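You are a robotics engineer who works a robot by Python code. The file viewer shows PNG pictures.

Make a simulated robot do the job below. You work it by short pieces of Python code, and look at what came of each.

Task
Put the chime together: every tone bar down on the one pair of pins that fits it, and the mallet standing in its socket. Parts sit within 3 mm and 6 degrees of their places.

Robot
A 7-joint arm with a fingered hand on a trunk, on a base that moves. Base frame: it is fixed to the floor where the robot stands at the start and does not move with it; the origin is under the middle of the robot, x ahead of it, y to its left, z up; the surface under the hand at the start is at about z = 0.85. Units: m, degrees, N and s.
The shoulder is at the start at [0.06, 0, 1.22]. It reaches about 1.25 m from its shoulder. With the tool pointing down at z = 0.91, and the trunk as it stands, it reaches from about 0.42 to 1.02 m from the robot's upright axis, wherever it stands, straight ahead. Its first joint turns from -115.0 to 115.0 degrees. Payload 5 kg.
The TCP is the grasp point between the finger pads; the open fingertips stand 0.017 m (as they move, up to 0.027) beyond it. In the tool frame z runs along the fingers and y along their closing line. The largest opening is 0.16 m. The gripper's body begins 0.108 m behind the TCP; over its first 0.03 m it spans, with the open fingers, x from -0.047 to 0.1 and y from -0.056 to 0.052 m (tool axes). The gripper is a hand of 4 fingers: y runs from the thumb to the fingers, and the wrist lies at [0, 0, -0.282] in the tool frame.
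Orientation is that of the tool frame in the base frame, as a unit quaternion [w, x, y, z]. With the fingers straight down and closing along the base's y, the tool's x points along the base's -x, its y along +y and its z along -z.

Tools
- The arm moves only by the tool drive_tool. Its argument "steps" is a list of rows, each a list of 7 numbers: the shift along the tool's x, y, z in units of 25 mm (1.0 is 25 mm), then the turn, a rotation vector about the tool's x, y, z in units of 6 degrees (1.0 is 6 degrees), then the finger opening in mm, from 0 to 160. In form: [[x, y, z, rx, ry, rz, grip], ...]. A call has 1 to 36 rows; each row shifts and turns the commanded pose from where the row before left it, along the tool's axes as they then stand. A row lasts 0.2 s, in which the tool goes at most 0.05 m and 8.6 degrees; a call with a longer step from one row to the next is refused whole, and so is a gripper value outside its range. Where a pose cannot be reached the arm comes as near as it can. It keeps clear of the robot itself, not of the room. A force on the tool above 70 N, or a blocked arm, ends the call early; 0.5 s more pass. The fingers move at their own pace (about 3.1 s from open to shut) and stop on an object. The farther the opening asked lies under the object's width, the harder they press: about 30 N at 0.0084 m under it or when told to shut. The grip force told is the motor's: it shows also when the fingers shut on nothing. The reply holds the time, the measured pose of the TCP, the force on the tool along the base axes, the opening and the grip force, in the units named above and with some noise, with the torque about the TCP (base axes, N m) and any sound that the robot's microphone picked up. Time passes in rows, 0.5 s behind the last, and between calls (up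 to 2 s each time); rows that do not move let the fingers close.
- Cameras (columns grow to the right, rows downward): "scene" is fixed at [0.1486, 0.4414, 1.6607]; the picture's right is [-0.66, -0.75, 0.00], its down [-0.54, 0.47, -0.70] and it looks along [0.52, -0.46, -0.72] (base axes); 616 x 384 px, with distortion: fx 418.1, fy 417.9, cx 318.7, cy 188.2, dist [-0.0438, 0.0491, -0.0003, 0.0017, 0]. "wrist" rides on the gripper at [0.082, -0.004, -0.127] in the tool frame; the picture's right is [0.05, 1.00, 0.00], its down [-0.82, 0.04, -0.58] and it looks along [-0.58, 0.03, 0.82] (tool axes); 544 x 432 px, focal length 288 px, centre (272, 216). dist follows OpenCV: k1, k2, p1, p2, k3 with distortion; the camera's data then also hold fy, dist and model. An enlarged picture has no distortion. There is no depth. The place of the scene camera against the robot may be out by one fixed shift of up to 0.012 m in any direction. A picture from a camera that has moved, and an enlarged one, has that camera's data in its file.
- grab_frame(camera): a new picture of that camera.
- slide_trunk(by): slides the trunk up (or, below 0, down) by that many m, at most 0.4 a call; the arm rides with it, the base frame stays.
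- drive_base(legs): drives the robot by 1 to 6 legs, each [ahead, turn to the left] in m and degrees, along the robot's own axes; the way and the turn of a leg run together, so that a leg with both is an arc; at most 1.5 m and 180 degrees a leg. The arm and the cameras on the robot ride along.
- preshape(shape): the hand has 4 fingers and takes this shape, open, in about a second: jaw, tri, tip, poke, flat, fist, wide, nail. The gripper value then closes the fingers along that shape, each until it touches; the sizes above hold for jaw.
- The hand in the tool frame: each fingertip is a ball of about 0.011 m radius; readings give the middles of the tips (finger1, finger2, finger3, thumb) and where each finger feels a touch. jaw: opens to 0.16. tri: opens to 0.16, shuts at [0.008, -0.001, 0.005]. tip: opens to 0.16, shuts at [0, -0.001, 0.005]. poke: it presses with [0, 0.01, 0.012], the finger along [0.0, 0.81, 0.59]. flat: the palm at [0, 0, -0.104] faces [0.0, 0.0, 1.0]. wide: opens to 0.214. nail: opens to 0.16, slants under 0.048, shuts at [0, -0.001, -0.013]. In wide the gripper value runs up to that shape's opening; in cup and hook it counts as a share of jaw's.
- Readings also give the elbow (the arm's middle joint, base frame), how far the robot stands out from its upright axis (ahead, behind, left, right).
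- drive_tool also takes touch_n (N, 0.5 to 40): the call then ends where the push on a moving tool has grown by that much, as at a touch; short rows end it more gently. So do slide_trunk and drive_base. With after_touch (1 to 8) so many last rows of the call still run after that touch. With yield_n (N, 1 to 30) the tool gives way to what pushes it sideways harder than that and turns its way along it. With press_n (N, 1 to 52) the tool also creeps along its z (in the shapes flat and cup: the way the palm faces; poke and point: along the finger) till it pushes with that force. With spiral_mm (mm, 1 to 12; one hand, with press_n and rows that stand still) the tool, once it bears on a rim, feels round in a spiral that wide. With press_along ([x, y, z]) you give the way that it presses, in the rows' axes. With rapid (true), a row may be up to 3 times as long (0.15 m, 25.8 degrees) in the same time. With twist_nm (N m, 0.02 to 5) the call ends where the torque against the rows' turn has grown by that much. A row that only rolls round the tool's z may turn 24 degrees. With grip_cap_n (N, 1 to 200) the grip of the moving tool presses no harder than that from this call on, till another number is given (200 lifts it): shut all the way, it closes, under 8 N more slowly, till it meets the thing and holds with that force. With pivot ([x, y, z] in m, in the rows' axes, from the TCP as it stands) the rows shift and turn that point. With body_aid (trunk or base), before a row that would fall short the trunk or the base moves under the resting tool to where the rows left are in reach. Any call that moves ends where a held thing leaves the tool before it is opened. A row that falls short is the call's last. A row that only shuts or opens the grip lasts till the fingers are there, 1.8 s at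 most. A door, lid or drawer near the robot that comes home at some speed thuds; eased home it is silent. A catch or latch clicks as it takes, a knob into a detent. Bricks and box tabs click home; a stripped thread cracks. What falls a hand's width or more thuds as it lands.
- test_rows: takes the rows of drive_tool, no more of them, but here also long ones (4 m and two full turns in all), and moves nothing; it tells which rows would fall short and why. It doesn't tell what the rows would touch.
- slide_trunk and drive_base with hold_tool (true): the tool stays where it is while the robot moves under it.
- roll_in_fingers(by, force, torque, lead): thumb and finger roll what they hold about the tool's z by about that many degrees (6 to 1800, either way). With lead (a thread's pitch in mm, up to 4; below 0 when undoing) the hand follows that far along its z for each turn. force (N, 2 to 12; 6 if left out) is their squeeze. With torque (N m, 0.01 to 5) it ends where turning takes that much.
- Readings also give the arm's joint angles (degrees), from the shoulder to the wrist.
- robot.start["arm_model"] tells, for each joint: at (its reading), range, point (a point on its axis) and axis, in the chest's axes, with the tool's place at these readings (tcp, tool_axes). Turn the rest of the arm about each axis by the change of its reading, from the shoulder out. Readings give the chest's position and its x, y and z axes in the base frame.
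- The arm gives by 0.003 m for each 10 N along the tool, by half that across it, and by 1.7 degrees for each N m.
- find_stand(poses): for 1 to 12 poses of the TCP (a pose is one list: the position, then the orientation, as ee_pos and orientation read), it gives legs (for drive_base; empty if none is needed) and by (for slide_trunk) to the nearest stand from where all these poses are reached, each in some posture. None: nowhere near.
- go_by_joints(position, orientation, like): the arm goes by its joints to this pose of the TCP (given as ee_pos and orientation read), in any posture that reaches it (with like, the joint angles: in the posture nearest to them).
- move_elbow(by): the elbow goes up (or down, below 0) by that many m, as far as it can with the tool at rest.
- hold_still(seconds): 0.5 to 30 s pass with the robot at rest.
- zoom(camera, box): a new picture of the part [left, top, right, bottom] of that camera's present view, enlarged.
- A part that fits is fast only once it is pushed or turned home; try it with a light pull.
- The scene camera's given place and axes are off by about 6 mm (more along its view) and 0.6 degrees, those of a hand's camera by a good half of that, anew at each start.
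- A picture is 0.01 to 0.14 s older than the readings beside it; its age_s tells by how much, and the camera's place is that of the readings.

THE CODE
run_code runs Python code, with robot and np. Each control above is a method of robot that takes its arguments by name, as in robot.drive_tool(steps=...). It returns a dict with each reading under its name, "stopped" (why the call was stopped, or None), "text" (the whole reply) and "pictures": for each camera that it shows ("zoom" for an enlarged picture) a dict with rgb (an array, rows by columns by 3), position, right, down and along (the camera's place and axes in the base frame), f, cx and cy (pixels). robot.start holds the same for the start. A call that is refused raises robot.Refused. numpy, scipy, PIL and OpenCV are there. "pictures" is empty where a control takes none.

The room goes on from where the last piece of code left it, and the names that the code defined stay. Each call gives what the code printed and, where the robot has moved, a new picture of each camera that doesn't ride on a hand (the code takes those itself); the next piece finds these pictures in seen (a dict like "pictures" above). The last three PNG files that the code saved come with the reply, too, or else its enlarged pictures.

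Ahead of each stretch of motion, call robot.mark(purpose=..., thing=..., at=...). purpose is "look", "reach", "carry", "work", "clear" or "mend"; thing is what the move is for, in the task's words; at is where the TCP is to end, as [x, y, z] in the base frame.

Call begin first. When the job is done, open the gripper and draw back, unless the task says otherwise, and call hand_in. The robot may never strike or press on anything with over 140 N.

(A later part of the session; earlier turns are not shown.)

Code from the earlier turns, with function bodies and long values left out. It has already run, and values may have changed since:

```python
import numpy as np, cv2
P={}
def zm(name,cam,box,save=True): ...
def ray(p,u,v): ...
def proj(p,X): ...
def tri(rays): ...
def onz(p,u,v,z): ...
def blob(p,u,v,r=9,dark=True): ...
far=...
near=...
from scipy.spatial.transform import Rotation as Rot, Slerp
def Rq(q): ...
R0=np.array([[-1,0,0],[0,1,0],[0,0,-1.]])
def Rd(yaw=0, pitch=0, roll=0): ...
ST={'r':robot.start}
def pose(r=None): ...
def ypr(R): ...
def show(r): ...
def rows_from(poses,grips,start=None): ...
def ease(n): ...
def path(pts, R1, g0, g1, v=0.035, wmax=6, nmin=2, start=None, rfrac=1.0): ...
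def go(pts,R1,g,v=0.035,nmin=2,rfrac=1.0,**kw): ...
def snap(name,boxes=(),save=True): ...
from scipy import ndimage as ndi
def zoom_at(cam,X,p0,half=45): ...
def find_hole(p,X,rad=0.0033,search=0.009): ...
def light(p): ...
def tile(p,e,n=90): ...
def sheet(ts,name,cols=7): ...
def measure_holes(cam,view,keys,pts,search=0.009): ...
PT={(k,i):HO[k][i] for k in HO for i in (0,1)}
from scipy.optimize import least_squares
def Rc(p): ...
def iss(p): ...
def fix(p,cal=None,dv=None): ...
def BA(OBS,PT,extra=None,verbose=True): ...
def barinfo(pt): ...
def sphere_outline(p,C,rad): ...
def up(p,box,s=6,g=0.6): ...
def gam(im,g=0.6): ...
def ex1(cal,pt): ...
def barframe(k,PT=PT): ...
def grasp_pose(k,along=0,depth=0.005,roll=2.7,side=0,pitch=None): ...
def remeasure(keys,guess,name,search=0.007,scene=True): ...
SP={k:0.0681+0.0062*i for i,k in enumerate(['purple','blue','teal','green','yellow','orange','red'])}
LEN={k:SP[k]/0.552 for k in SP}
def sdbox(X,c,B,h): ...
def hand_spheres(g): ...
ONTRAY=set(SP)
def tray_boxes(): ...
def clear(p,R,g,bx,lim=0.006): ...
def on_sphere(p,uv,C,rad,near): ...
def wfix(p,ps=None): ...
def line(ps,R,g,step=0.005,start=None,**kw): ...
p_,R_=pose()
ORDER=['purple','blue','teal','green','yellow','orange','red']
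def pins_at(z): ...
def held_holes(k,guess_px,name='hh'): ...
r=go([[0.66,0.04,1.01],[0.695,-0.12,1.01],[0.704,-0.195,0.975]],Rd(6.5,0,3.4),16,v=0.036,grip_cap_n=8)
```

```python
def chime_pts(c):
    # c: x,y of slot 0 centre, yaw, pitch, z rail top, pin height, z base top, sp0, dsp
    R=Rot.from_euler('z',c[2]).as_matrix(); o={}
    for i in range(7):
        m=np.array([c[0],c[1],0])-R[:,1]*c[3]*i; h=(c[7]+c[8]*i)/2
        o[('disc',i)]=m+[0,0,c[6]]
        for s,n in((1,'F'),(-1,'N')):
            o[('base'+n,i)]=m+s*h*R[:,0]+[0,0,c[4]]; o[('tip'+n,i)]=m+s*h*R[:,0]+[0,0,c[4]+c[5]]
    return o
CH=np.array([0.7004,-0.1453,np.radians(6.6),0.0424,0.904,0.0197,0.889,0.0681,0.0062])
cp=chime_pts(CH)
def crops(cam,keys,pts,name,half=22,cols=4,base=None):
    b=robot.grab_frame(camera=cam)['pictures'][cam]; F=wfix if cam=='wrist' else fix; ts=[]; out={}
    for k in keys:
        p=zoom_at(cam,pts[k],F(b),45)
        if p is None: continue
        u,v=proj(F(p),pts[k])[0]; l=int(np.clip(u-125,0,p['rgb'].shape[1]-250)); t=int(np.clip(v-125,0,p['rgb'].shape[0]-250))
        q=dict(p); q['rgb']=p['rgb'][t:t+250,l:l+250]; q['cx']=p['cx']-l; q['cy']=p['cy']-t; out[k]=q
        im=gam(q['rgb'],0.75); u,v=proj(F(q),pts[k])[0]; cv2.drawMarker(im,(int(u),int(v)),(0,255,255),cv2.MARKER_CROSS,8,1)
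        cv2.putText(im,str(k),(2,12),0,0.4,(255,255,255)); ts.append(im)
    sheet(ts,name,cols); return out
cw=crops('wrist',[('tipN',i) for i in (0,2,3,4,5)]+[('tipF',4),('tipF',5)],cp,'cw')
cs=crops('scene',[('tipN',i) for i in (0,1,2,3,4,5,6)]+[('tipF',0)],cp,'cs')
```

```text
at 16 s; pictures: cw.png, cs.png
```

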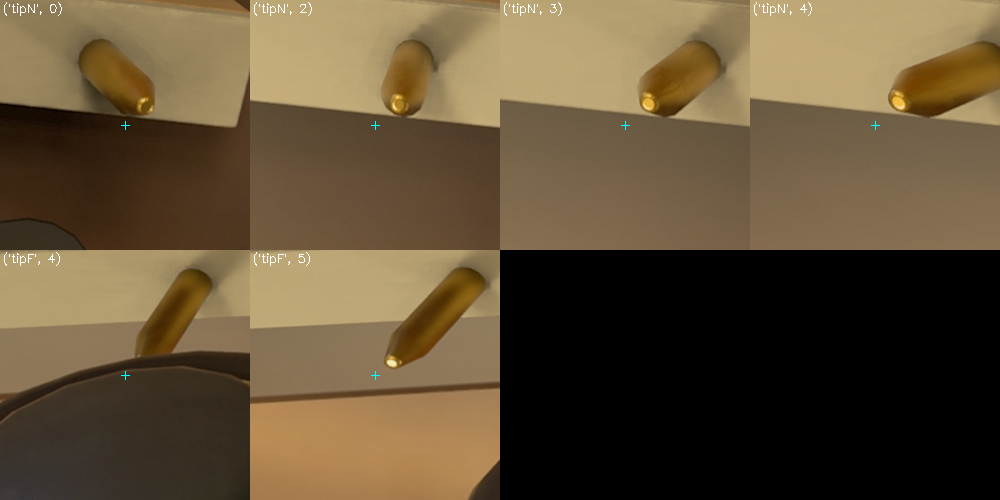

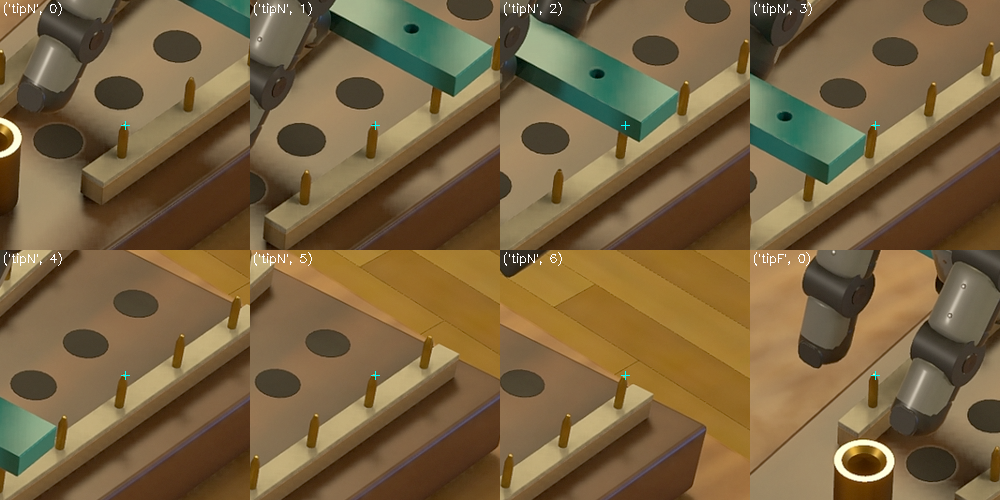

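```python
def tip_blob(p,uv,r=11):
    g=p['rgb'].astype(float)[...,:2].mean(2); u,v=uv; yy,xx=np.mgrid[:g.shape[0],:g.shape[1]]
    for it in range(3):
        m=np.hypot(xx-u,yy-v)<r; w_=np.clip(g-(0.35*np.median(g[m])+0.65*g[m].max()),0,None)*m
        w_=(w_>0)*1.0; u,v=(w_*xx).sum()/w_.sum(),(w_*yy).sum()/w_.sum()
    return np.array([u+.5,v+.5])
def find_disc(p,X,rad=0.0095):
    u,v=proj(p,X)[0]; g=cv2.GaussianBlur(p['rgb'].astype(np.float32),(0,0),1.0)
    t=np.linspace(0,2*np.pi,72,endpoint=False); ring=proj(p,X+rad*np.stack([np.cos(t),np.sin(t),0*t],1))-[u,v]
    c=np.array([u,v])
    for it in range(3):
        ss=np.linspace(0.55,1.45,120); pts=[]
        for d in ring:
            xy=c+ss[:,None]*d
            if xy.min()<0 or xy[:,0].max()>g.shape[1]-1 or xy[:,1].max()>g.shape[0]-1: continue
            pr=np.stack([ndi.map_coordinates(g[...,k],[xy[:,1],xy[:,0]],order=1) for k in range(3)],1)
            gr=np.linalg.norm(np.gradient(pr,axis=0),axis=1); pts.append(xy[gr.argmax()])
        pts=np.array(pts,np.float32); n0=len(pts)
        for _ in range(4):
            e=cv2.fitEllipse(pts); th=np.radians(e[2]); q=(pts-e[0])@np.array([[np.cos(th),-np.sin(th)],[np.sin(th),np.cos(th)]])
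            res=(np.hypot(q[:,0]/e[1][0]*2,q[:,1]/e[1][1]*2)-1)*min(e[1])/2
            pts=pts[np.abs(res)<max(2*res.std(),0.5)]
        c=np.array(e[0])
    # centre of the circle in its plane
    W=np.array([onz(p,a+.5,b+.5,X[2]) for a,b in pts]); A=np.c_[2*W[:,:2],np.ones(len(W))]; s=np.linalg.lstsq(A,(W[:,:2]**2).sum(1),rcond=None)[0]
    return proj(p,[s[0],s[1],X[2]])[0],e,res.std(),np.sqrt(s[2]+s[0]**2+s[1]**2),len(pts)
COBS=[]
for k,uv in {('tipN',0):(145,105),('tipN',2):(149,104),('tipN',3):(149,103),('tipN',4):(149,101),('tipF',5):(142,112)}.items():
    c=tip_blob(cw[k],uv); print(k,c.round(1)); COBS.append(('w9',k,light(wfix(cw[k])),c))
for i,(f,n) in enumerate(zip(far,near)):
    COBS.append(('s',('tipF',i),light(fix(P[f[0]])),np.array([f[3]+.5,f[4]+1.5]))); COBS.append(('s',('tipN',i),light(fix(P[n[0]])),np.array([n[3]+.5,n[4]+1.5])))
ts=[]
for i,n in ((0,'b1'),(1,'b1'),(2,'b1'),(3,'b1'),(4,'b1'),(2,'b2'),(3,'b2'),(4,'b2'),(5,'b2'),(6,'b2')):
    p=fix(P[n]); c,e,sd,rad,nn=find_disc(p,cp[('disc',i)]); print('s',i,(c-proj(p,cp[('disc',i)])[0]).round(1),round(float(sd),2),round(rad*1000,2),nn); COBS.append(('s',('disc',i),light(p),c)); ts.append(tile(p,e))
def wrist_discs(view,idx,cp,ts):
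    b=wfix(robot.grab_frame(camera='wrist')['pictures']['wrist']); out=[]
    for i in idx:
        p=zoom_at('wrist',cp[('disc',i)],b)
        if p is None: continue
        p=wfix(p); c,e,sd,rad,nn=find_disc(p,cp[('disc',i)]); print(view,i,((onz(p,*c,cp[('disc',i)][2])-cp[('disc',i)])*1000).round(1),round(float(sd),2),round(rad*1000,2),nn); ts.append(tile(p,e))
        if sd<1.0 and nn>45: out.append((view,('disc',i),light(p),c))
    return out
COBS+=wrist_discs('w9',(0,2,3,4,5),cp,ts)
sheet(ts,'sheet',8)
```

```text
('tipN', 0) [145.3 103.1]
('tipN', 2) [145.4 104.2]
('tipN', 3) [147.3 106. ]
('tipN', 4) [149.3 103.4]
('tipF', 5) [141.7 113. ]
s 0 [-0.7 -5.4] 0.17 11.05 70
s 1 [-0.7 -5. ] 0.14 11.05 70
s 2 [-0.6 -4.8] 0.17 11.03 71
s 3 [-0.6 -4.5] 0.16 11.08 71
s 4 [-0.6 -4.3] 0.18 11.07 69
s 2 [-0.8 -4.9] 0.16 11.04 71
s 3 [-0.8 -4.6] 0.15 11.09 68
s 4 [-0.7 -4.3] 0.18 11.07 71
s 5 [-0.6 -4.1] 0.15 11.13 69
s 6 [-0.5 -3.9] 0.19 11.16 71
w9 0 [-0.8  2.4  0. ] 0.27 11.16 64
w9 2 [-0.9  1.9  0. ] 0.34 11.14 69
w9 3 [-1.   1.5  0. ] 0.29 11.13 67
w9 4 [-1.   1.1  0. ] 0.27 11.14 67
w9 5 [-1.1  0.7  0. ] 0.29 11.17 68
at 16 s; pictures: sheet.png
```

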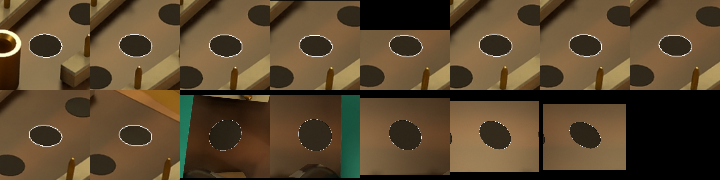

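```python
man={('tipN',0):(145,105),('tipN',2):(149,104),('tipN',3):(149,103),('tipN',4):(149,101),('tipF',5):(142,112)}
COBS=[(v,k,p,(np.array(man[k])+.5 if (v=='w9' and k in man) else c)) for v,k,p,c in COBS]
def moved(p,dv,about=None):
    q=dict(p); Rr=Rot.from_rotvec(dv[3:]).as_matrix(); q['position']=p['position']+dv[:3]
    for a in('right','down','along'): q[a]=Rr@p[a]
    return q
def fit_chime(COBS,CH):
    views=sorted({o[0] for o in COBS})
    def f(x):
        cp=chime_pts(x[:9]); res=[]
        for v,k,p,c in COBS:
            i=views.index(v); q=moved(p,x[9+6*i:15+6*i]); sg=0.0004 if k[0]=='disc' and v=='s' else 0.0006
            res+=list((proj(q,cp[k])[0]-c)/p['f']/sg)
        for i,v in enumerate(views):
            d=x[9+6*i:15+6*i]; res+=list(d[:3]/(0.002 if v=='s' else 0.0007))+list(d[3:]/(0.002 if v=='s' else 0.002))
        res+=[(x[7]-0.0681)/0.0002,(x[8]-0.0062)/0.00005,(x[5]-0.02)/0.0003]
        return np.array(res)
    s=least_squares(f,np.r_[CH,np.zeros(6*len(views))],x_scale=0.001,loss='soft_l1',f_scale=2)
    sd=np.sqrt(np.diag(np.linalg.inv(s.jac.T@s.jac)))
    print('rms',np.sqrt(np.mean(s.fun[:2*len(COBS)]**2)).round(2),'max',np.abs(s.fun[:2*len(COBS)]).max().round(1),'ch',s.x[:9].round(5),'yaw',np.degrees(s.x[2]).round(2),'sd',(sd[:9]*1000).round(2))
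    dv={v:s.x[9+6*i:15+6*i] for i,v in enumerate(views)}
    for v in views: print(v,(dv[v][:3]*1000).round(2),np.degrees(dv[v][3:]).round(3))
    return s.x[:9],dv
CH,cdv=fit_chime(COBS,CH); cp=chime_pts(CH)
print(cp[('tipF',2)],cp[('tipN',2)])
hh=held_holes('teal',[(270,258),(279,129)])
def held_fit(hh,sp,pitch=0):
    # far hole, near hole in the tool frame, given the slope of the bar in the tool
    (pa,ca,_),(pb,cb,_)=hh
    def pts(z): 
        s=np.tan(np.radians(pitch))*sp/2; return onz(pa,*ca,z-s),onz(pb,*cb,z+s)
    from scipy.optimize import brentq
    z=brentq(lambda z:np.linalg.norm(np.subtract(*pts(z)))-sp,-0.03,0.03); return pts(z)
print(held_fit(hh,SP['teal'],0.26))
```

```text
rms 0.34 max 1.4 ch [ 0.69811 -0.14357  0.11263  0.04206  0.90385  0.02     0.89225  0.06815
  0.00616] yaw 6.45 sd [0.77 0.72 1.65 0.1  0.91 0.3  0.91 0.17 0.04]
s [-1.05 -0.05 -0.81] [ 0.043  0.031 -0.022]
w9 [0.13 0.01 0.1 ] [ 0.11   0.099 -0.018]
[ 0.74755001 -0.22264111  0.92385306] [ 0.66758601 -0.23168593  0.92385306]
[-0.0389 -0.002   0.    ] 0.77 6.21
[ 0.04   -0.0016  0.    ] 0.71 6.45
(array([-0.04162602, -0.00188045,  0.00287619]), array([ 0.038872  , -0.00144912,  0.00324149]))
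at 16 s; pictures: hh.png
```

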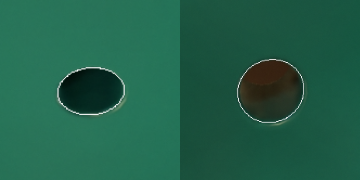

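```python
WID,THK=0.026,0.010
def bar_pics(c,B,k,scene=True,wf=None):
    wf=wf or wfix; out=[]
    b=wf(robot.grab_frame(camera='wrist')['pictures']['wrist'])
    for s in (-LEN[k]/2+0.008,-SP[k]/2,SP[k]/2,LEN[k]/2-0.008):
        p=zoom_at('wrist',c+B[:,0]*s,b,50)
        if p is not None: out.append(('w',wf(p)))
    if scene:
        b=fix(robot.grab_frame(camera='scene')['pictures']['scene'])
        p=zoom_at('scene',c,b,46); out.append(('s',moved(fix(p),SDV)))
    return out
SDV=cdv['s']
def chroma(im):
    f=cv2.GaussianBlur(im.astype(np.float32),(0,0),0.9); return np.dstack([np.log(f+6)])
def edge_model(p,c,B,L,sp,W=None,T=None,r=0.0008):
    # silhouette of the rounded box (top face at z=0 of the bar frame) and the hole rims: 3D points with tangents
    W=W or WID; T=T or THK
    cam=(p['position']-c)@B; h=np.array([L/2-r,W/2-r,T/2-r]); ctr=np.array([0,0,-T/2]); cc=cam-ctr; pts=[]
    for ax in range(3):
        a,b=[i for i in range(3) if i!=ax]
        if ax==2: continue
        for sa in(1,-1):
            for sb in(1,-1):
                if (sa*cc[a]>h[a])!=(sb*cc[b]>h[b]):
                    n=int(2*h[ax]/0.0015)
                    for t in np.linspace(-0.92,0.92,n):
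                        x=np.zeros(3); x[ax]=t*h[ax]; x[a]=sa*h[a]; x[b]=sb*h[b]; tg=np.eye(3)[ax]
                        nn=np.cross(tg,x-cc); nn/=np.linalg.norm(nn); nn*=np.sign(nn@(x*(1-tg)/h**2))
                        pts.append((ax,t,sa,sb,nn,tg,0))
    for s in(1,-1):
        for a in np.linspace(0,2*np.pi,28,endpoint=False): pts.append((s,a,0,0,np.array([np.cos(a),np.sin(a),0]),np.array([-np.sin(a),np.cos(a),0]),1))
    return pts
def mpoint(m,L,sp,W,T,rh,r=0.0008):
    if m[6]==1: return np.array([m[0]*sp/2,0,-0.0002])+rh*m[4]
    ax,t,sa,sb,nn=m[:5]; a,b=[i for i in range(3) if i!=ax]; h=np.array([L/2-r,W/2-r,T/2-r]); x=np.zeros(3); x[ax]=t*h[ax]; x[a]=sa*h[a]; x[b]=sb*h[b]
    return x+[0,0,-T/2]+r*nn
COL={'teal':(40,130,105),'red':(175,35,20),'orange':(205,100,35),'yellow':(195,150,15),'green':(55,110,25),'blue':(45,50,110),'purple':(100,40,95)}
def fit_bar(k,pics,c,B,free_dims=False,name='fit',rng=(0.003,0.0015,0.0008),rot_sd=(5,5,5)):
    dims=np.array([LEN[k],WID,THK,0.0031]); G=[chroma(p['rgb']) for _,p in pics]; B0=B.copy()
    col=np.array(COL[k],float); col/=np.linalg.norm(col)
    for rg in rng:
        obs=[]
        for j,(tag,p) in enumerate(pics):
            ms=edge_model(p,c,B,dims[0],SP[k],dims[1],dims[2]); Hh,Ww=p['rgb'].shape[:2]
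            for m in ms:
                X=c+B@mpoint(m,dims[0],SP[k],*dims[1:]); u=proj(p,X)[0]; t=proj(p,X+B@m[5]*1e-4)[0]-u; t/=np.linalg.norm(t); n=np.array([-t[1],t[0]])
                if n@(proj(p,X+B@m[4]*1e-4)[0]-u)<0: n=-n
                s=p['f']/((X-p['position'])@p['along']); R_=max((min(rg,0.0018) if m[6] else rg)*s,2.5); ss=np.arange(-R_,R_,0.33); xy=u-0.5+ss[:,None]*n
                if xy.min()<4 or xy[:,0].max()>Ww-5 or xy[:,1].max()>Hh-5: continue
                pr=np.stack([ndi.map_coordinates(G[j][...,i],[xy[:,1],xy[:,0]],order=1) for i in range(3)],1)
                d=np.gradient(pr,axis=0)
                gr=np.abs(d.mean(1)) if m[6] else np.linalg.norm(d-0.8*d.mean(1,keepdims=True),axis=1)
                i=gr.argmax()
                if i<2 or i>len(ss)-3 or gr[i]<0.008: continue
                e=u+ss[i]*n; ins=(e+n*(1 if m[6] else -1)*max(3,0.0009*s)).astype(int)
                if not(0<=ins[0]<Ww and 0<=ins[1]<Hh): continue
                v=p['rgb'][ins[1],ins[0]].astype(float)+1e-3
                if v@col/np.linalg.norm(v)<0.955: continue
                obs.append((j,m,e,n,s))
        def f(x):
            Bx=B@Rot.from_rotvec(x[3:6]).as_matrix(); dd=dims+x[6:]; res=np.zeros(len(obs))
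            for j,(tag,p) in enumerate(pics):
                ii=[i for i,o in enumerate(obs) if o[0]==j]
                if not ii: continue
                X=c+x[:3]+np.array([mpoint(obs[i][1],dd[0],SP[k],*dd[1:]) for i in ii])@Bx.T
                res[ii]=((proj(p,X)-np.array([obs[i][2] for i in ii]))*np.array([obs[i][3] for i in ii])).sum(1)/np.array([obs[i][4] for i in ii])/(0.00012 if tag=='w' else 0.00025)
            pri=np.degrees(Rot.from_matrix(B0.T@Bx).as_rotvec())/np.array(rot_sd)
            return np.r_[res,pri*3,(dd-[LEN[k],WID,THK,0.0031])/np.array([0.002,0.0005,0.0005,0.0002] if free_dims else [0.0005,0.00002,0.00005,0.00005])]
        s_=least_squares(f,np.zeros(10),x_scale=0.001,loss='cauchy',f_scale=1.5,max_nfev=25); x=s_.x
        c=c+x[:3]; B=B@Rot.from_rotvec(x[3:6]).as_matrix(); dims=dims+x[6:]
    ims=[]
    for j,(tag,p) in enumerate(pics):
        im=gam(p['rgb'],0.8)
        for i,o in enumerate(obs):
            if o[0]==j: cv2.circle(im,tuple(int(a) for a in o[2]),1,(255,255,255) if abs(s_.fun[i])<2.5 else (255,0,255),-1)
        ims.append(cv2.resize(im,(408,324)) if tag=='w' else cv2.resize(im[:,65:550],(408,324)))
    sheet(ims,name,3)
    print(k,'n',[sum(o[0]==j for o in obs) for j in range(len(pics))],'inl',np.mean(np.abs(s_.fun[:len(obs)])<2.5).round(2),'dims',(dims*1000).round(2))
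    return c,B,dims
def bypr(B): return ypr(B@R0).round(2)
p_,R_=pose()
c0=p_+R_@np.array([-0.0005,-0.0018,0.0015]); B0=R_@R0.T@Rot.from_euler('x',-3.4,degrees=True).as_matrix()
wf9=lambda p: moved(wfix(p),cdv['w9'])
pics=bar_pics(c0,B0,'teal',wf=wf9)
import time; t=time.time()
for sel in (pics,pics[:4]):
    c,B,dims=fit_bar('teal',sel,c0,B0,free_dims=True,name='fit%d'%len(sel)); print('in tool',(R_.T@(c-p_)).round(4),'ypr',bypr(B),'hand',ypr(R_).round(2),time.time()-t)
```

```text
teal n [26, 80, 119, 88, 142] inl 0.98 dims [145.63  25.96  10.63   3.03]
in tool [-0.0006 -0.0014  0.0011] ypr [ 6.09 -1.49 -0.26] hand [ 6.32 -0.28  3.23] 5.153575658798218
teal n [26, 81, 119, 90] inl 1.0 dims [145.72  25.9    9.98   3.05]
in tool [-0.0004 -0.0014  0.0007] ypr [ 6.11 -1.65 -0.28] hand [ 6.32 -0.28  3.23] 8.847262144088745
at 16 s; pictures: fit5.png, fit4.png
```

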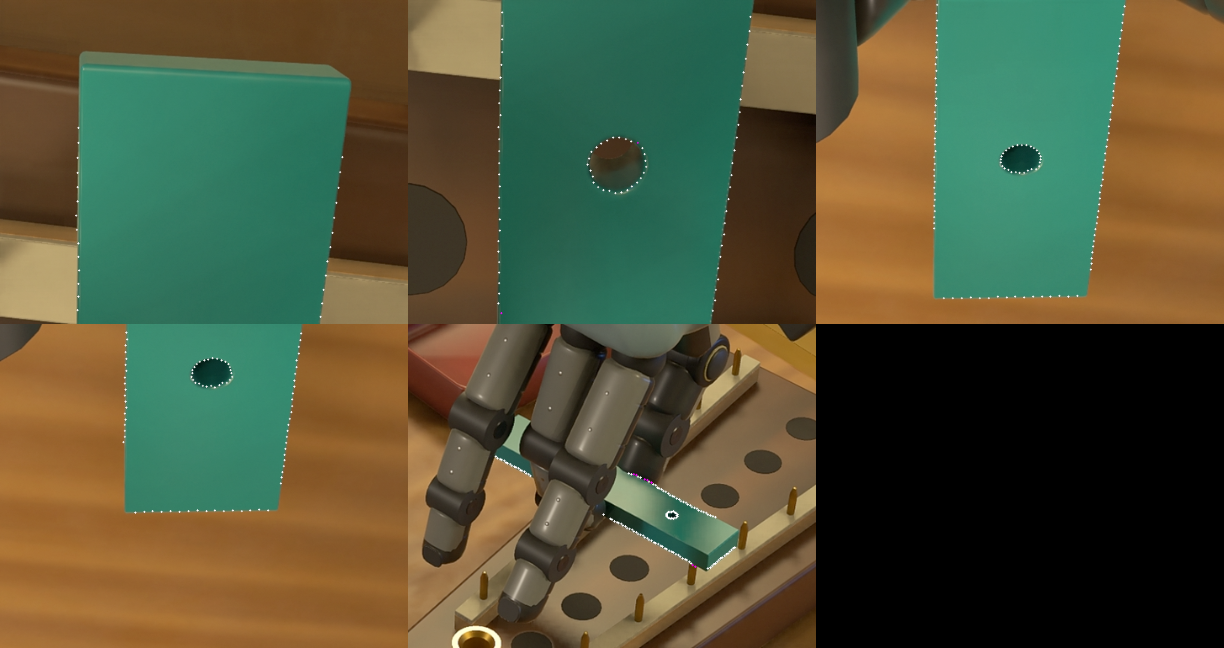

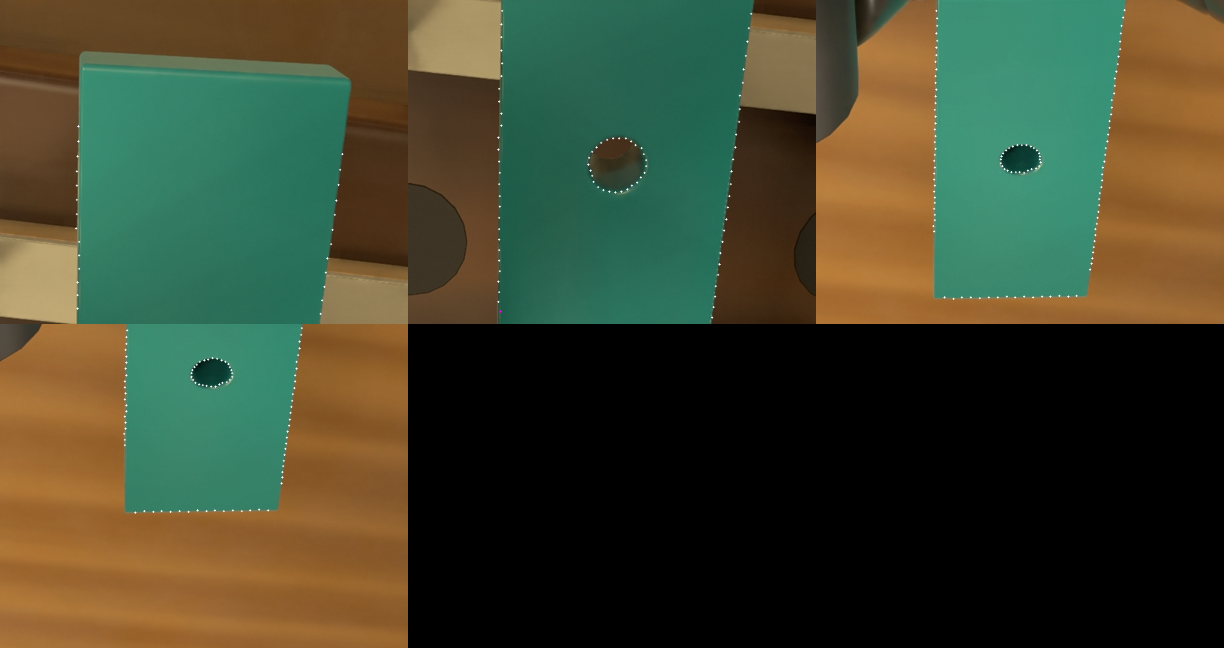

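```python
c,B,dims=fit_bar('teal',pics,c0,B0,free_dims=True)
INH=(R_.T@(c-p_),R_.T@B)
def slot(k):
    i=ORDER.index(k); cp=chime_pts(CH); return (cp[('baseF',i)]+cp[('baseN',i)])/2+[0,0,THK],Rot.from_euler('z',CH[2]).as_matrix()
def tcp_for(k,h,inh=None):
    inh=inh or INH; c,B=slot(k); R=B@inh[1].T; return c+[0,0,h]-R@inh[0],R
def idle_clear(p,R,tips):
    cp=chime_pts(CH); o=[]
    for j in (0,2):
        X=p+R@np.array(tips[j]); best=(9,None)
        for i in range(7):
            for n in 'FN':
                a=cp[('base'+n,i)]; d=np.hypot(np.linalg.norm((X-a)[:2]),max(0,X[2]-a[2]-0.019))-0.002-0.0095
                if d<best[0]: best=(round(float(d),4),n+str(i))
        o.append((X.round(4).tolist(),best))
    return o
for h in (0.023,0.012,0.006,0): print(h,idle_clear(*tcp_for('teal',h),ST['r']['fingertips']))
tp,tR=tcp_for('teal',0.0245)
r=go([tp+[0,0.003,0.02],tp],tR,16,v=0.014); print(tp.round(4),ypr(tR).round(2))
snap('w10')
```

```text
teal n [26, 80, 119, 88, 142] inl 0.98 dims [145.63  25.96  10.63   3.03]
0.023 [([0.6648, -0.1222, 0.9447], (0.0218, 'N0')), ([0.7259, -0.1293, 0.9397], (0.0092, 'F0'))]
0.012 [([0.6648, -0.1222, 0.9337], (0.0159, 'N0')), ([0.7259, -0.1293, 0.9287], (0.0019, 'F0'))]
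0.006 [([0.6648, -0.1222, 0.9277], (0.0142, 'N0')), ([0.7259, -0.1293, 0.9227], (0.0006, 'F0'))]
0 [([0.6648, -0.1222, 0.9217], (0.0137, 'N0')), ([0.7259, -0.1293, 0.9167], (0.0006, 'F0'))]
t 17.0 p [ 0.7081 -0.2257  0.9421] ypr [6.73 1.35 3.48] F [-0.1, 1.3, -1.3] M [0.01, -0.03, 0.0] gap 0.0228 gf 8.0 stop None
[ 0.7068 -0.2259  0.9395] [6.67 1.21 3.48]
at 17 s; pictures: scene, fit.png, w10.png
```

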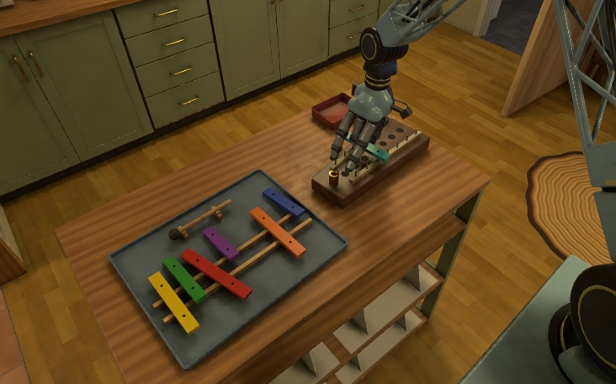

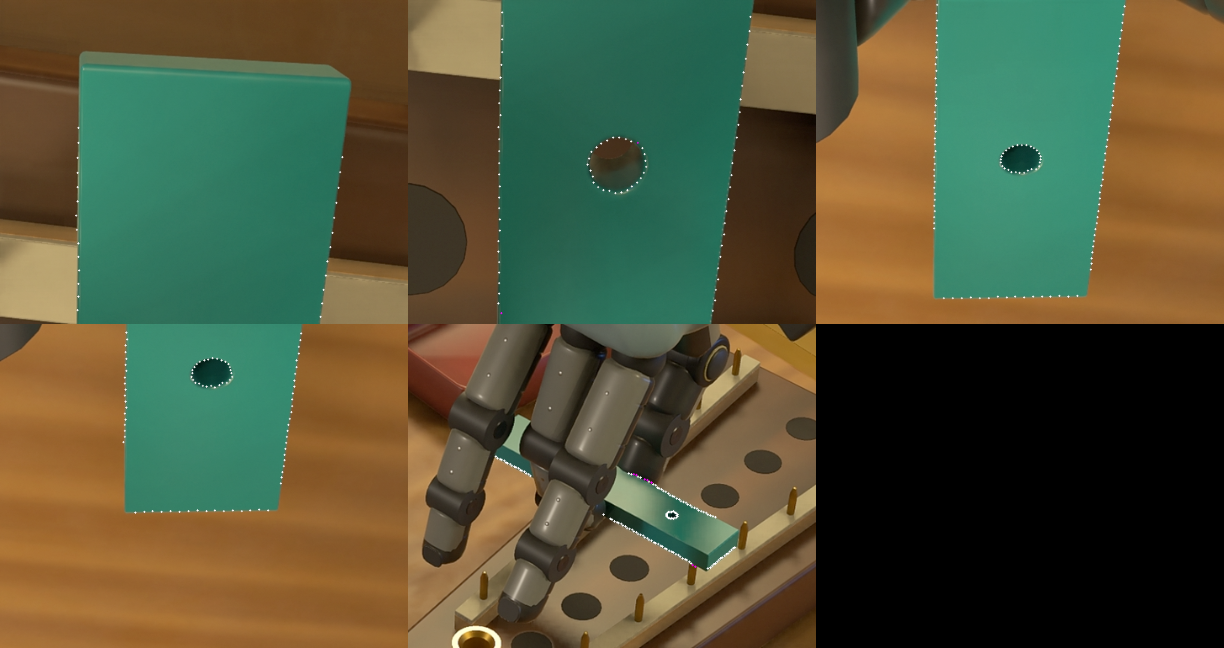

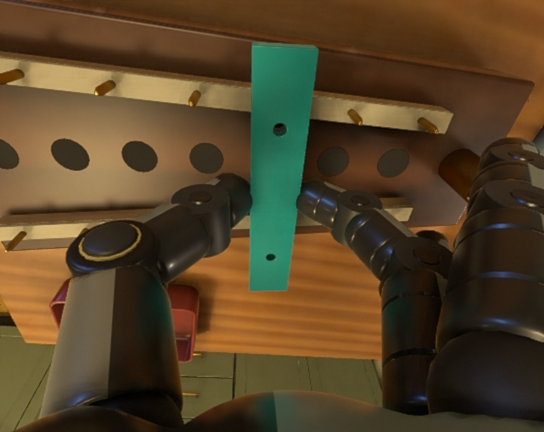

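```python
ts=[]; cp=chime_pts(CH)
ob=wrist_discs('w10',(0,1,3,4,5),cp,ts)
cw=crops('wrist',[('tipN',i) for i in (0,1,3,4,5)]+[('tipF',5)],cp,'cw',cols=3)
p_,R_=pose()
pics=bar_pics(p_+R_@INH[0],R_@INH[1],'teal')
c,B,dims=fit_bar('teal',pics,p_+R_@INH[0],R_@INH[1],free_dims=True,rng=(0.002,0.0008)); print('in tool',(R_.T@(c-p_)).round(4),'ypr',bypr(B),'err',((c-slot('teal')[0])*1000).round(1))
```

```text
w10 0 [-0.4  1.   0. ] 0.34 11.08 71
w10 1 [-0.3  0.7  0. ] 0.27 11.05 62
w10 3 [-0.2  0.1  0. ] 0.34 11.05 67
w10 4 [-0.2 -0.3  0. ] 0.35 11.05 71
w10 5 [-0.1 -0.7  0. ] 0.34 11.08 71
teal n [42, 81, 120, 90, 148] inl 0.98 dims [146.63  26.1   11.05   3.03]
in tool [-0.0009 -0.0017  0.0016] ypr [6.49 0.36 0.21] err [ 1.7  0.  26.5]
at 17 s; pictures: cw.png, fit.png
```

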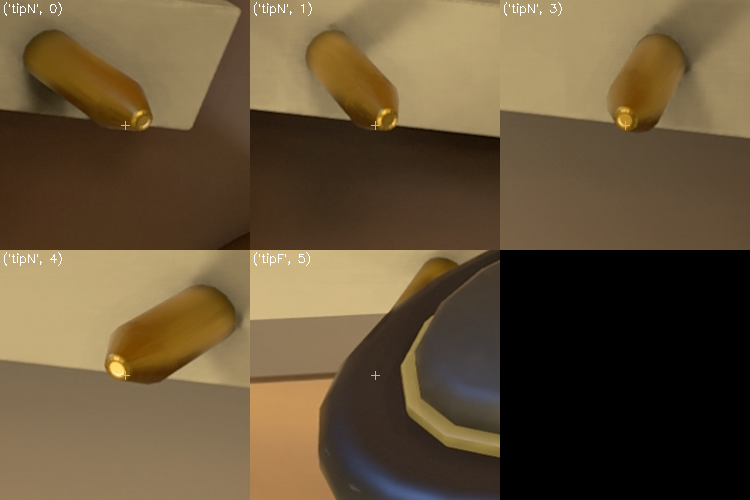

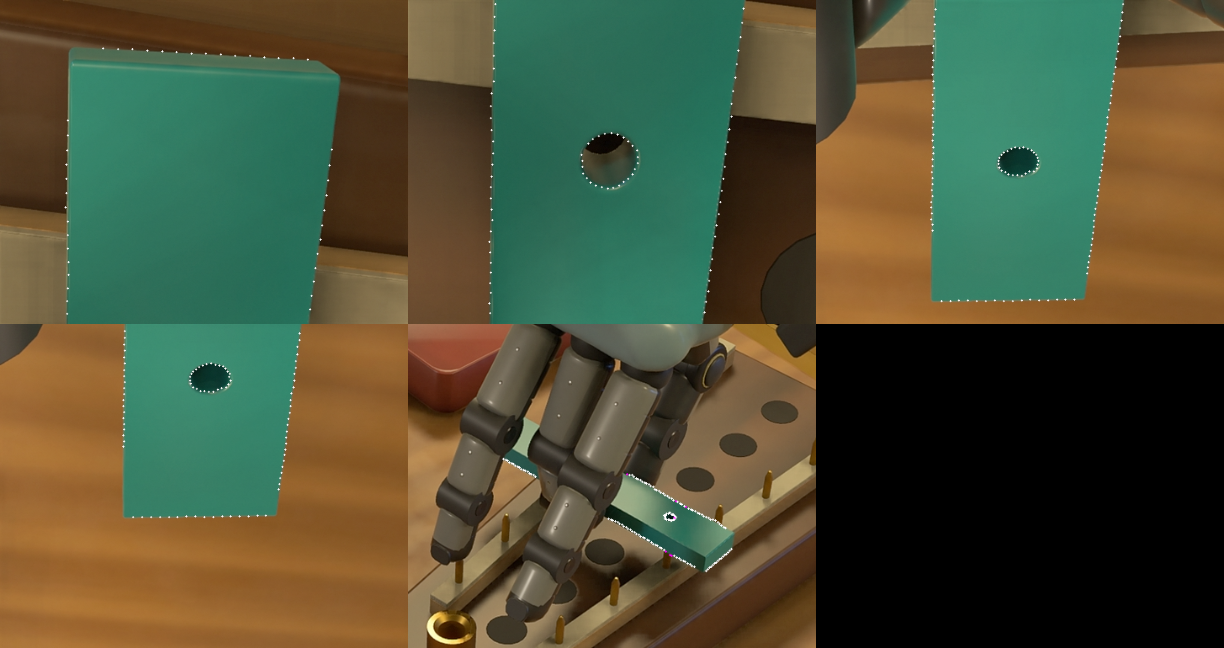

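```python
THK=0.011
man={('tipN',0):(143,121),('tipN',1):(137,120),('tipN',3):(125,119),('tipN',4):(116,118)}
ob+=[('w10',k,light(wfix(cw[k])),np.array(uv)+.5) for k,uv in man.items()]
COBS+=ob
CH,cdv=fit_chime(COBS,CH); SDV_old=SDV; SDV=cdv['s']
pics=bar_pics(p_+R_@INH[0],R_@INH[1],'teal',wf=lambda p: moved(wfix(p),cdv['w10']))
for sel in (pics[:4],pics):
    c,B,dims=fit_bar('teal',sel,p_+R_@INH[0]+cdv['w10'][:3],R_@INH[1],free_dims=True,rng=(0.002,0.0008)); print('ypr',bypr(B),'err',((c-slot('teal')[0])*1000).round(1),np.degrees(CH[2]))
```

```text
rms 0.35 max 1.4 ch [ 0.6976  -0.14349  0.11246  0.042    0.90494  0.02     0.89325  0.06817
  0.00613] yaw 6.44 sd [0.58 0.54 1.29 0.1  0.81 0.3  0.79 0.17 0.04]
s [-0.99 -0.44 -0.59] [ 0.042  0.028 -0.028]
w10 [ 0.43 -0.12 -0.79] [ 0.049 -0.037 -0.008]
w9 [-0.3   0.17  0.9 ] [ 0.116  0.103 -0.018]
teal n [43, 82, 120, 90] inl 0.99 dims [146.    25.92  10.75   3.05]
ypr [6.52 0.11 0.2 ] err [ 2.2 -0.4 24.7] 6.443530760739123
teal n [43, 82, 119, 90, 147] inl 0.99 dims [146.07  25.95  10.8    3.03]
ypr [6.52 0.19 0.24] err [ 2.3 -0.3 24.6] 6.443530760739123
at 17 s; pictures: fit.png
```

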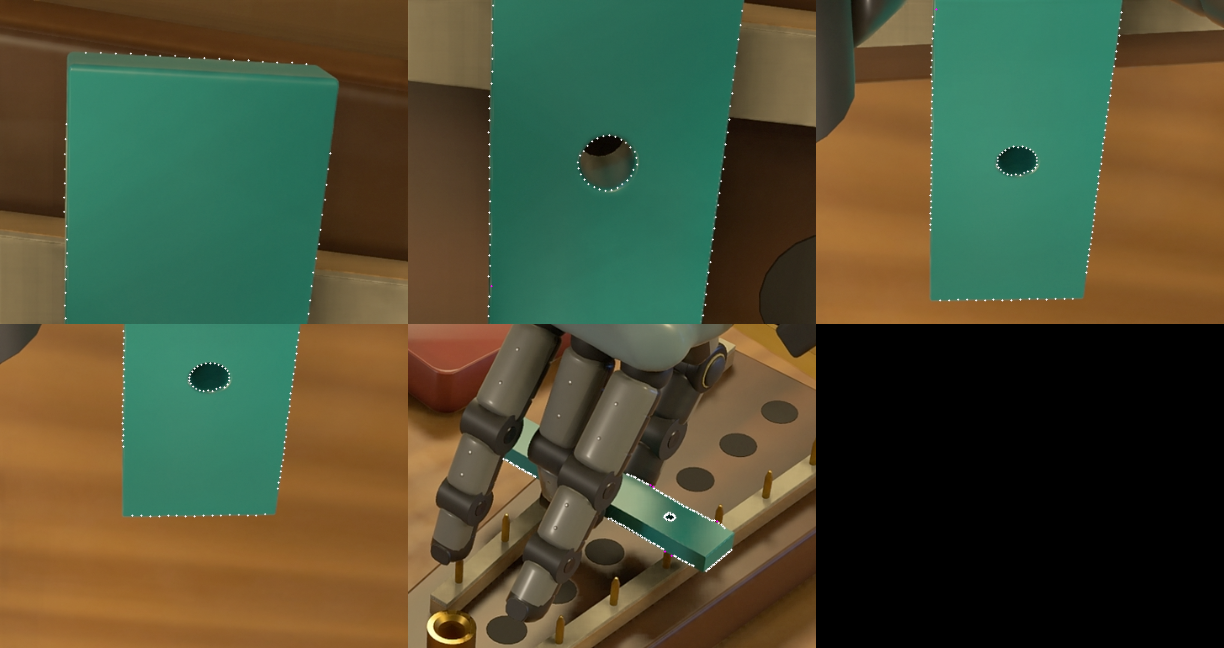

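```python
err=c-slot('teal')[0]; p_,R_=pose()
a=p_-[err[0],err[1],0.002]; b=p_-err+[0,0,-0.0005]
robot.mark(purpose='carry',thing='teal tone bar',at=b.tolist())
r=line([a,b],R_,16,step=0.003,touch_n=4); print(b.round(4),r['fingertips'],r.get('touch'))
snap('w11'); zm('g4','scene',[315,120,415,200])
```

```text
t 19.8 p [ 0.7055 -0.2254  0.9194] ypr [6.61 1.46 3.36] F [-0.1, 0.4, 1.1] M [0.04, -0.01, 0.02] gap 0.0228 gf 8.0 stop stopped in row 10: the force on the tool changed by as much as was asked; the commanded pose now lies on the row's line, as far along as the tool got
[ 0.7058 -0.2254  0.917 ] [[0.0295, 0.1081, -0.0007], [0.0005, 0.0205, 0.0059], [-0.0302, 0.0936, 0.0047], [0.0, -0.0239, 0.004]] [None, [-0.0001, 0.0124, 0.0055], None, [0.0003, -0.0142, 0.0048]]
g4 (385, 616, 3) 2006.9 85.2 328.2
at 20 s; pictures: scene, w11.png, g4.png
```

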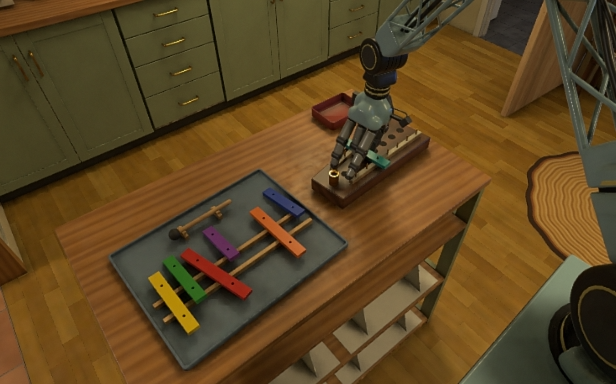

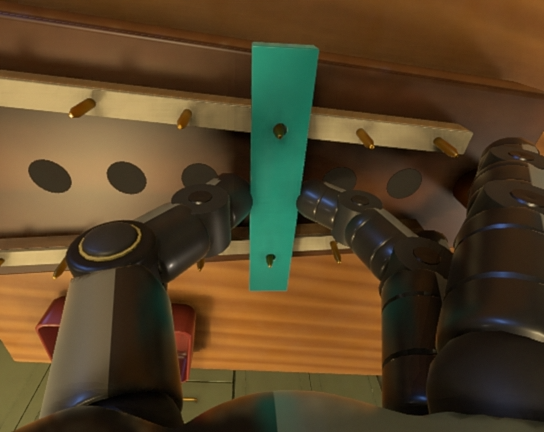

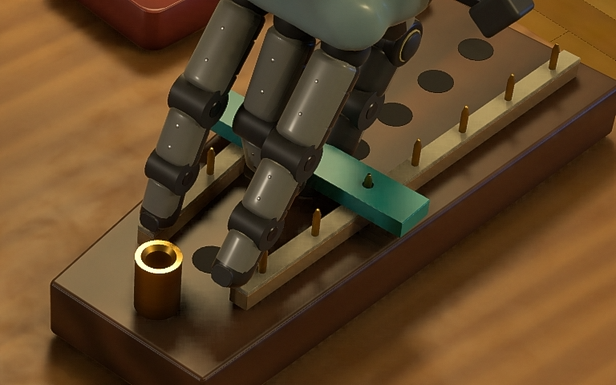

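```python
p_,R_=pose()
robot.mark(purpose='clear',thing='teal tone bar',at=(p_+[0,0.01,0.05]).tolist())
r=robot.drive_tool(steps=[[0,0,0,0,0,0,34]]); ST['r']=r; show(r); print(r['fingertips'],r.get('touch'))
ONTRAY.discard('teal')
s0=robot.grab_frame(camera='scene')['pictures']['scene']
q=fix(P['g3'])
PT[('red',0)]=onz(q,195,264,0.8802); PT[('red',1)]=onz(q,280,320,0.8802)
def scene_check(keys,name='sheet',search=0.008,update=True):
    b=fix(robot.grab_frame(camera='scene')['pictures']['scene']); ts=[]
    for k in keys:
        for i in (0,1):
            X=PT[(k,i)]; p=fix(zoom_at('scene',X,b)); c,e,sd,dia=find_hole(p,X,search=search); Y=onz(p,*c,X[2]); ts.append(tile(p,e))
            ok=sd<0.45 and 0.0055<dia<0.0072
            print(k,i,Y.round(4),'shift',((Y-X)[:2]*1000).round(1),'ok' if ok else 'BAD')
            if ok and update: PT[(k,i)]=Y
    sheet(ts,name,6)
scene_check(['purple','blue','green','yellow','orange','red']); barinfo(PT)
```

```text
t 21.3 p [ 0.7055 -0.2254  0.9192] ypr [6.61 1.46 3.36] F [0.0, 0.1, 0.8] M [0.0, 0.01, 0.01] gap 0.0338 gf 0.1 stop None
[[0.0307, 0.114, -0.0057], [0.0006, 0.0268, 0.0057], [-0.0297, 0.1192, -0.0097], [-0.0004, -0.0287, 0.0037]] None
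purple 0 [0.773  0.2193 0.8705] shift [0.2 0.2] ok
purple 1 [0.7056 0.2179 0.8799] shift [ 0.1 -0. ] ok
blue 0 [0.7827 0.0316 0.8699] shift [0.1 0. ] ok
blue 1 [0.7086 0.0267 0.8805] shift [0.1 0. ] ok
green 0 [0.7507 0.3317 0.8716] shift [0. 0.] ok
green 1 [0.6653 0.3296 0.8858] shift [0.2 0.1] ok
yellow 0 [0.7169 0.3769 0.88  ] shift [0. 0.] ok
yellow 1 [0.6241 0.3746 0.8804] shift [ 0.1 -0. ] ok
orange 0 [0.7272 0.1018 0.88  ] shift [0.3 0.4] ok
orange 1 [0.6279 0.0983 0.8808] shift [ 0.2 -0.9] ok
red 0 [0.7237 0.2861 0.8802] shift [-0.7  0.6] ok
red 1 [0.6224 0.2591 0.8802] shift [-0.1  0.5] ok
blue [0.7457 0.0292 0.8752] sp 0.0751 yaw 3.77 pitch -8.19
orange [0.6775 0.1001 0.8804] sp 0.0994 yaw 2.0 pitch -0.48
teal [0.625  0.1535 0.8775] sp 0.0805 yaw 2.26 pitch 8.82
purple [0.7393 0.2186 0.8752] sp 0.0681 yaw 1.21 pitch -7.97
red [0.673  0.2726 0.8802] sp 0.1049 yaw 14.96 pitch 0.0
green [0.708  0.3307 0.8787] sp 0.0866 yaw 1.39 pitch -9.48
yellow [0.6705 0.3757 0.8802] sp 0.0928 yaw 1.45 pitch -0.25
at 21 s; pictures: scene, sheet.png
```

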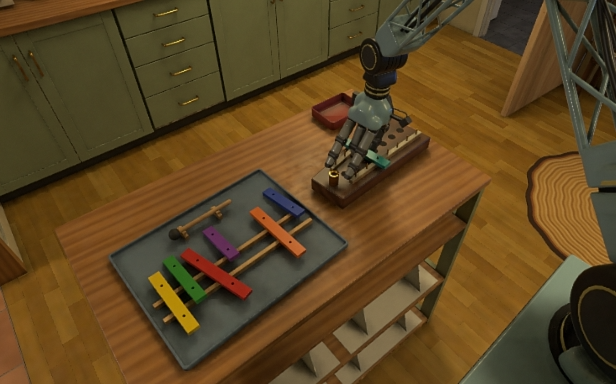

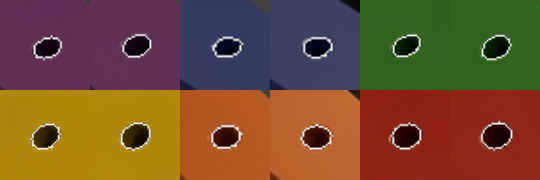

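```python
def tray_boxes():
    bx={}
    for k in ONTRAY:
        c,B=barframe(k); bx[k]=(c-B[:,2]*THK/2,B,np.array([LEN[k]/2,WID/2,THK/2]))
    Bz=Rot.from_euler('z',1.0,degrees=True).as_matrix()
    bx['railN']=(np.array([0.6515,0.22,0.862]),Bz,np.array([0.005,0.19,0.007]))
    bx['railF']=(np.array([0.6958,0.22,0.862]),Bz,np.array([0.005,0.19,0.007]))
    bx['floor']=(np.array([0.7,0.22,0.8455]),np.eye(3),np.array([0.3,0.3,0.01]))
    return bx
def hand_spheres(g):
    th=np.array([0,-g/2-0.0122,0.004]); fi=np.array([0.0003,g/2+0.0102,0.0058]); out={}
    s=np.linspace(0,0.026,8)[:,None]
    out['thumb']=(th+s*np.array([0,-np.sin(np.radians(30)),-np.cos(np.radians(30))]),0.0118)
    out['finger']=(fi+s*np.array([0,np.sin(np.radians(42)),-np.cos(np.radians(42))]),0.0097)
    d=np.array([0,-0.35,-0.94])
    out['idle']=(np.vstack([np.array([x,0.1235,-0.0138])+s*d for x in(0.03,-0.03)]),0.010)
    return out
gp,gR=grasp_pose('purple',0,depth=0.0045,roll=5)
hov=gp-gR[:,2]*0.032
for x in (hov,gp-gR[:,2]*0.01,gp): print(x.round(4),clear(x,gR,0.034,tray_boxes()))
p_,R_=pose()
robot.mark(purpose='reach',thing='purple tone bar',at=gp.tolist())
po,gr=path([p_+[0,0,0.03]],R_,34,34,v=0.02)
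po2,gr2=path([p_+[0,0,0.12],hov+[0,-0.12,0.12],hov+[0,0,0.06],hov],gR,34,34,v=0.036,start=po[-1])
r=robot.drive_tool(steps=rows_from(po+po2,gr+gr2)); ST['r']=r; show(r); print(hov.round(4),r['fingertips'])
snap('w12'); zm('g5','scene',[315,120,415,200])
```

```text
[0.7441 0.2165 0.9073] {}
[0.741  0.2183 0.8856] {'thumb-purple': 4.7}
[0.7396 0.2192 0.8758] {'thumb-purple': 3.4, 'thumb-floor': 2.0, 'finger-purple': 5.5}
t 25.2 p [0.7439 0.2171 0.9086] ypr [ 1.49 -7.97  4.93] F [-1.0, -0.4, 0.2] M [-0.02, 0.0, 0.01] gap 0.0341 gf 0.1 stop None
[0.7441 0.2165 0.9073] [[0.0297, 0.124, -0.015], [0.0006, 0.0268, 0.0057], [-0.03, 0.1222, -0.0118], [-0.0004, -0.0287, 0.0037]]
g5 (385, 616, 3) 2006.9 85.2 328.2
at 25 s; pictures: scene, w12.png, g5.png
```

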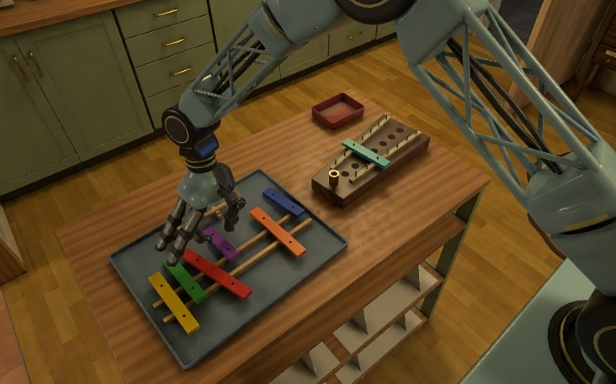

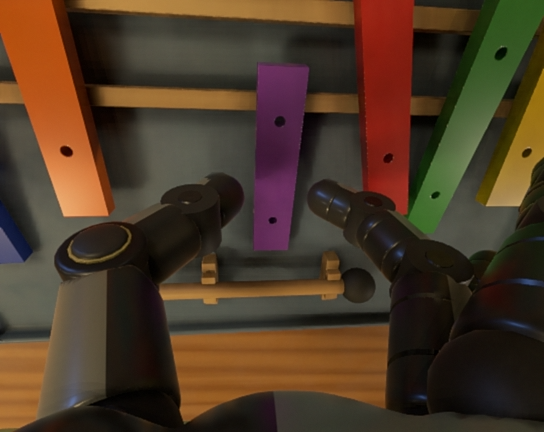

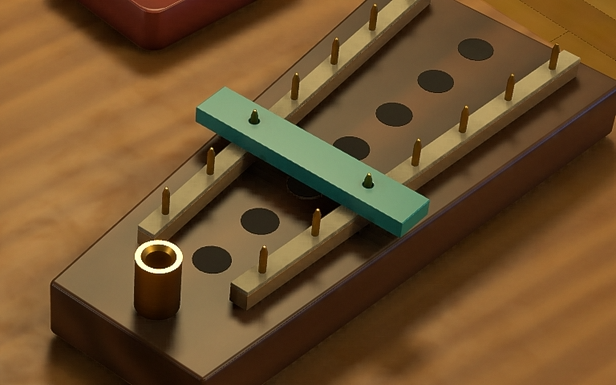

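```python
def locate(k,name='fit',scene=False):
    c0,B0=barframe(k); pics=bar_pics(c0,B0,k,scene=False)
    c,B,d=fit_bar(k,pics,c0,B0,name=name,free_dims=True,rot_sd=(1.5,1.0,5))
    print('shift mm',((c-c0)*1000).round(1),'ypr',bypr(B),'was',bypr(B0)); return c,B
def set_bar(k,c,B): PT[(k,0)]=c+B[:,0]*SP[k]/2; PT[(k,1)]=c-B[:,0]*SP[k]/2
c,B=locate('purple')
P['m1']=wfix(zm('m1','wrist',[290,240,390,320])); P['m2']=wfix(zm('m2','wrist',[150,240,250,320]))
```

```text
purple n [63, 92, 118, 94] inl 0.93 dims [123.5   25.7   10.89   3.01]
shift mm [0.5 0.5 2.2] ypr [ 1.09 -7.99  1.78] was [ 1.21 -7.97  0.  ]
m1 (432, 544, 3) 1554.9 -95.2 -129.6
m2 (432, 544, 3) 1554.9 660.8 -129.6
at 25 s; pictures: fit.png, m1.png, m2.png
```

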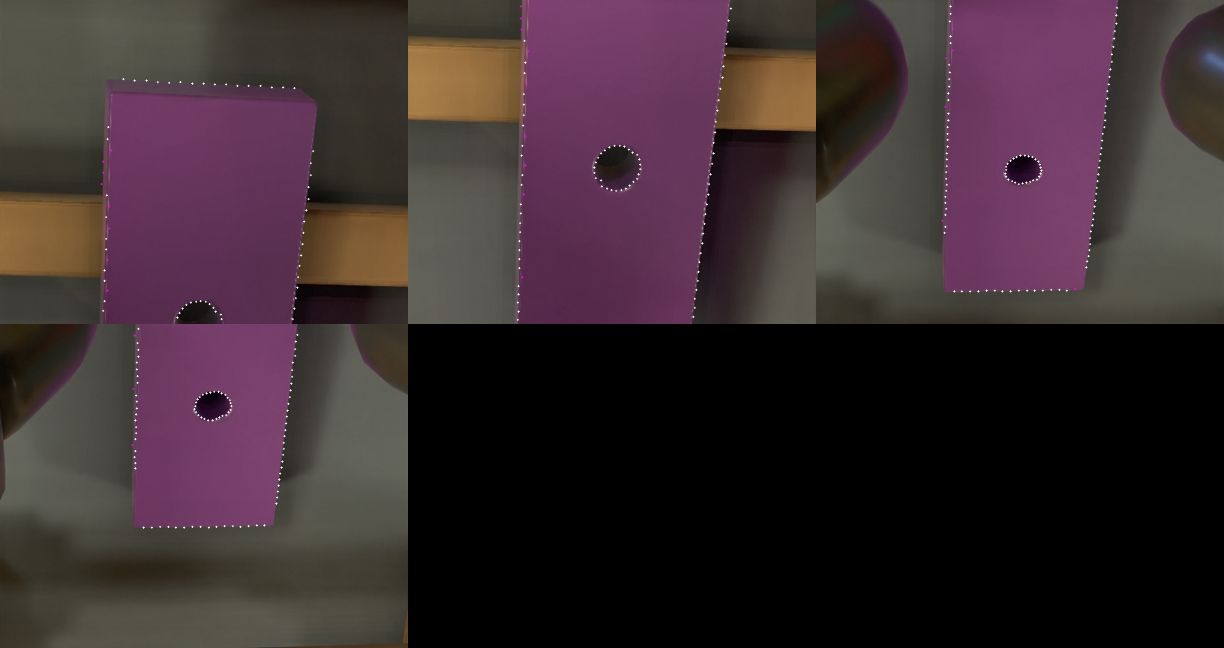

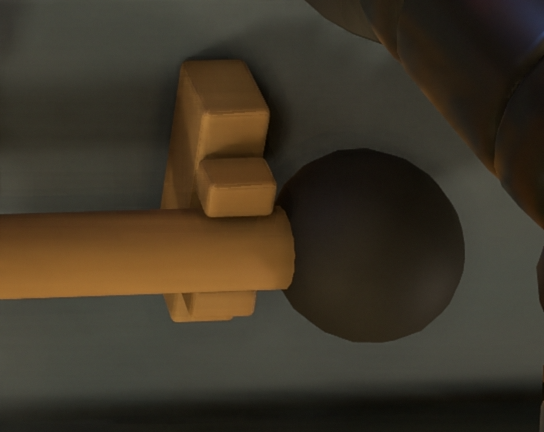

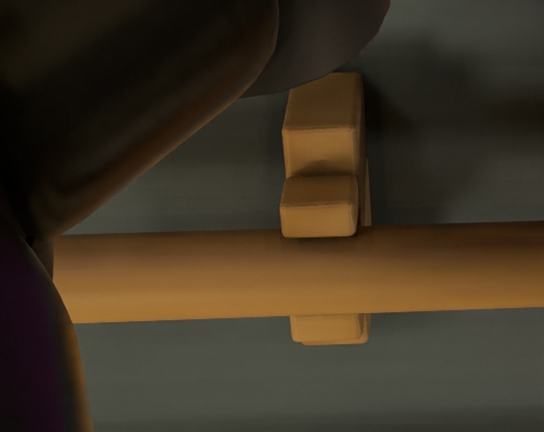

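```python
set_bar('purple',c-[0,0,0.0007],B)
gp,gR=grasp_pose('purple',0,depth=0.0045,roll=5)
r=line([gp-gR[:,2]*0.016,gp],gR,34,touch_n=5); print(gp.round(4),r['fingertips'],r.get('touch'))
if r['stopped'] is None:
    r=robot.drive_tool(steps=[[0,0,0,0,0,0,21]],grip_cap_n=200); ST['r']=r; show(r); print(r['fingertips'],r.get('touch'))
snap('w13')
```

```text
t 27.3 p [0.7385 0.2197 0.8785] ypr [ 0.96 -8.34  5.24] F [-1.0, -0.8, 4.3] M [-0.1, 0.01, -0.04] gap 0.0342 gf 0.1 stop None
[0.7401 0.2197 0.8773] [[0.0297, 0.124, -0.015], [0.0006, 0.0268, 0.0057], [-0.03, 0.1222, -0.0118], [0.0002, -0.0286, 0.0038]] [None, None, None, [-0.0078, -0.0334, 0.0179]]
t 28.6 p [0.739  0.2194 0.8781] ypr [ 0.96 -8.34  5.24] F [0.1, -0.2, 2.2] M [-0.1, -0.05, 0.01] gap 0.0235 gf 8.1 stop None
[[0.0294, 0.1119, -0.0052], [0.0001, 0.0197, 0.0062], [-0.0302, 0.1069, -0.001], [-0.0001, -0.0243, 0.0048]] [None, [0.0, 0.0116, 0.0054], None, [-0.0013, -0.0171, 0.0065]]
at 29 s; pictures: scene, w13.png
```

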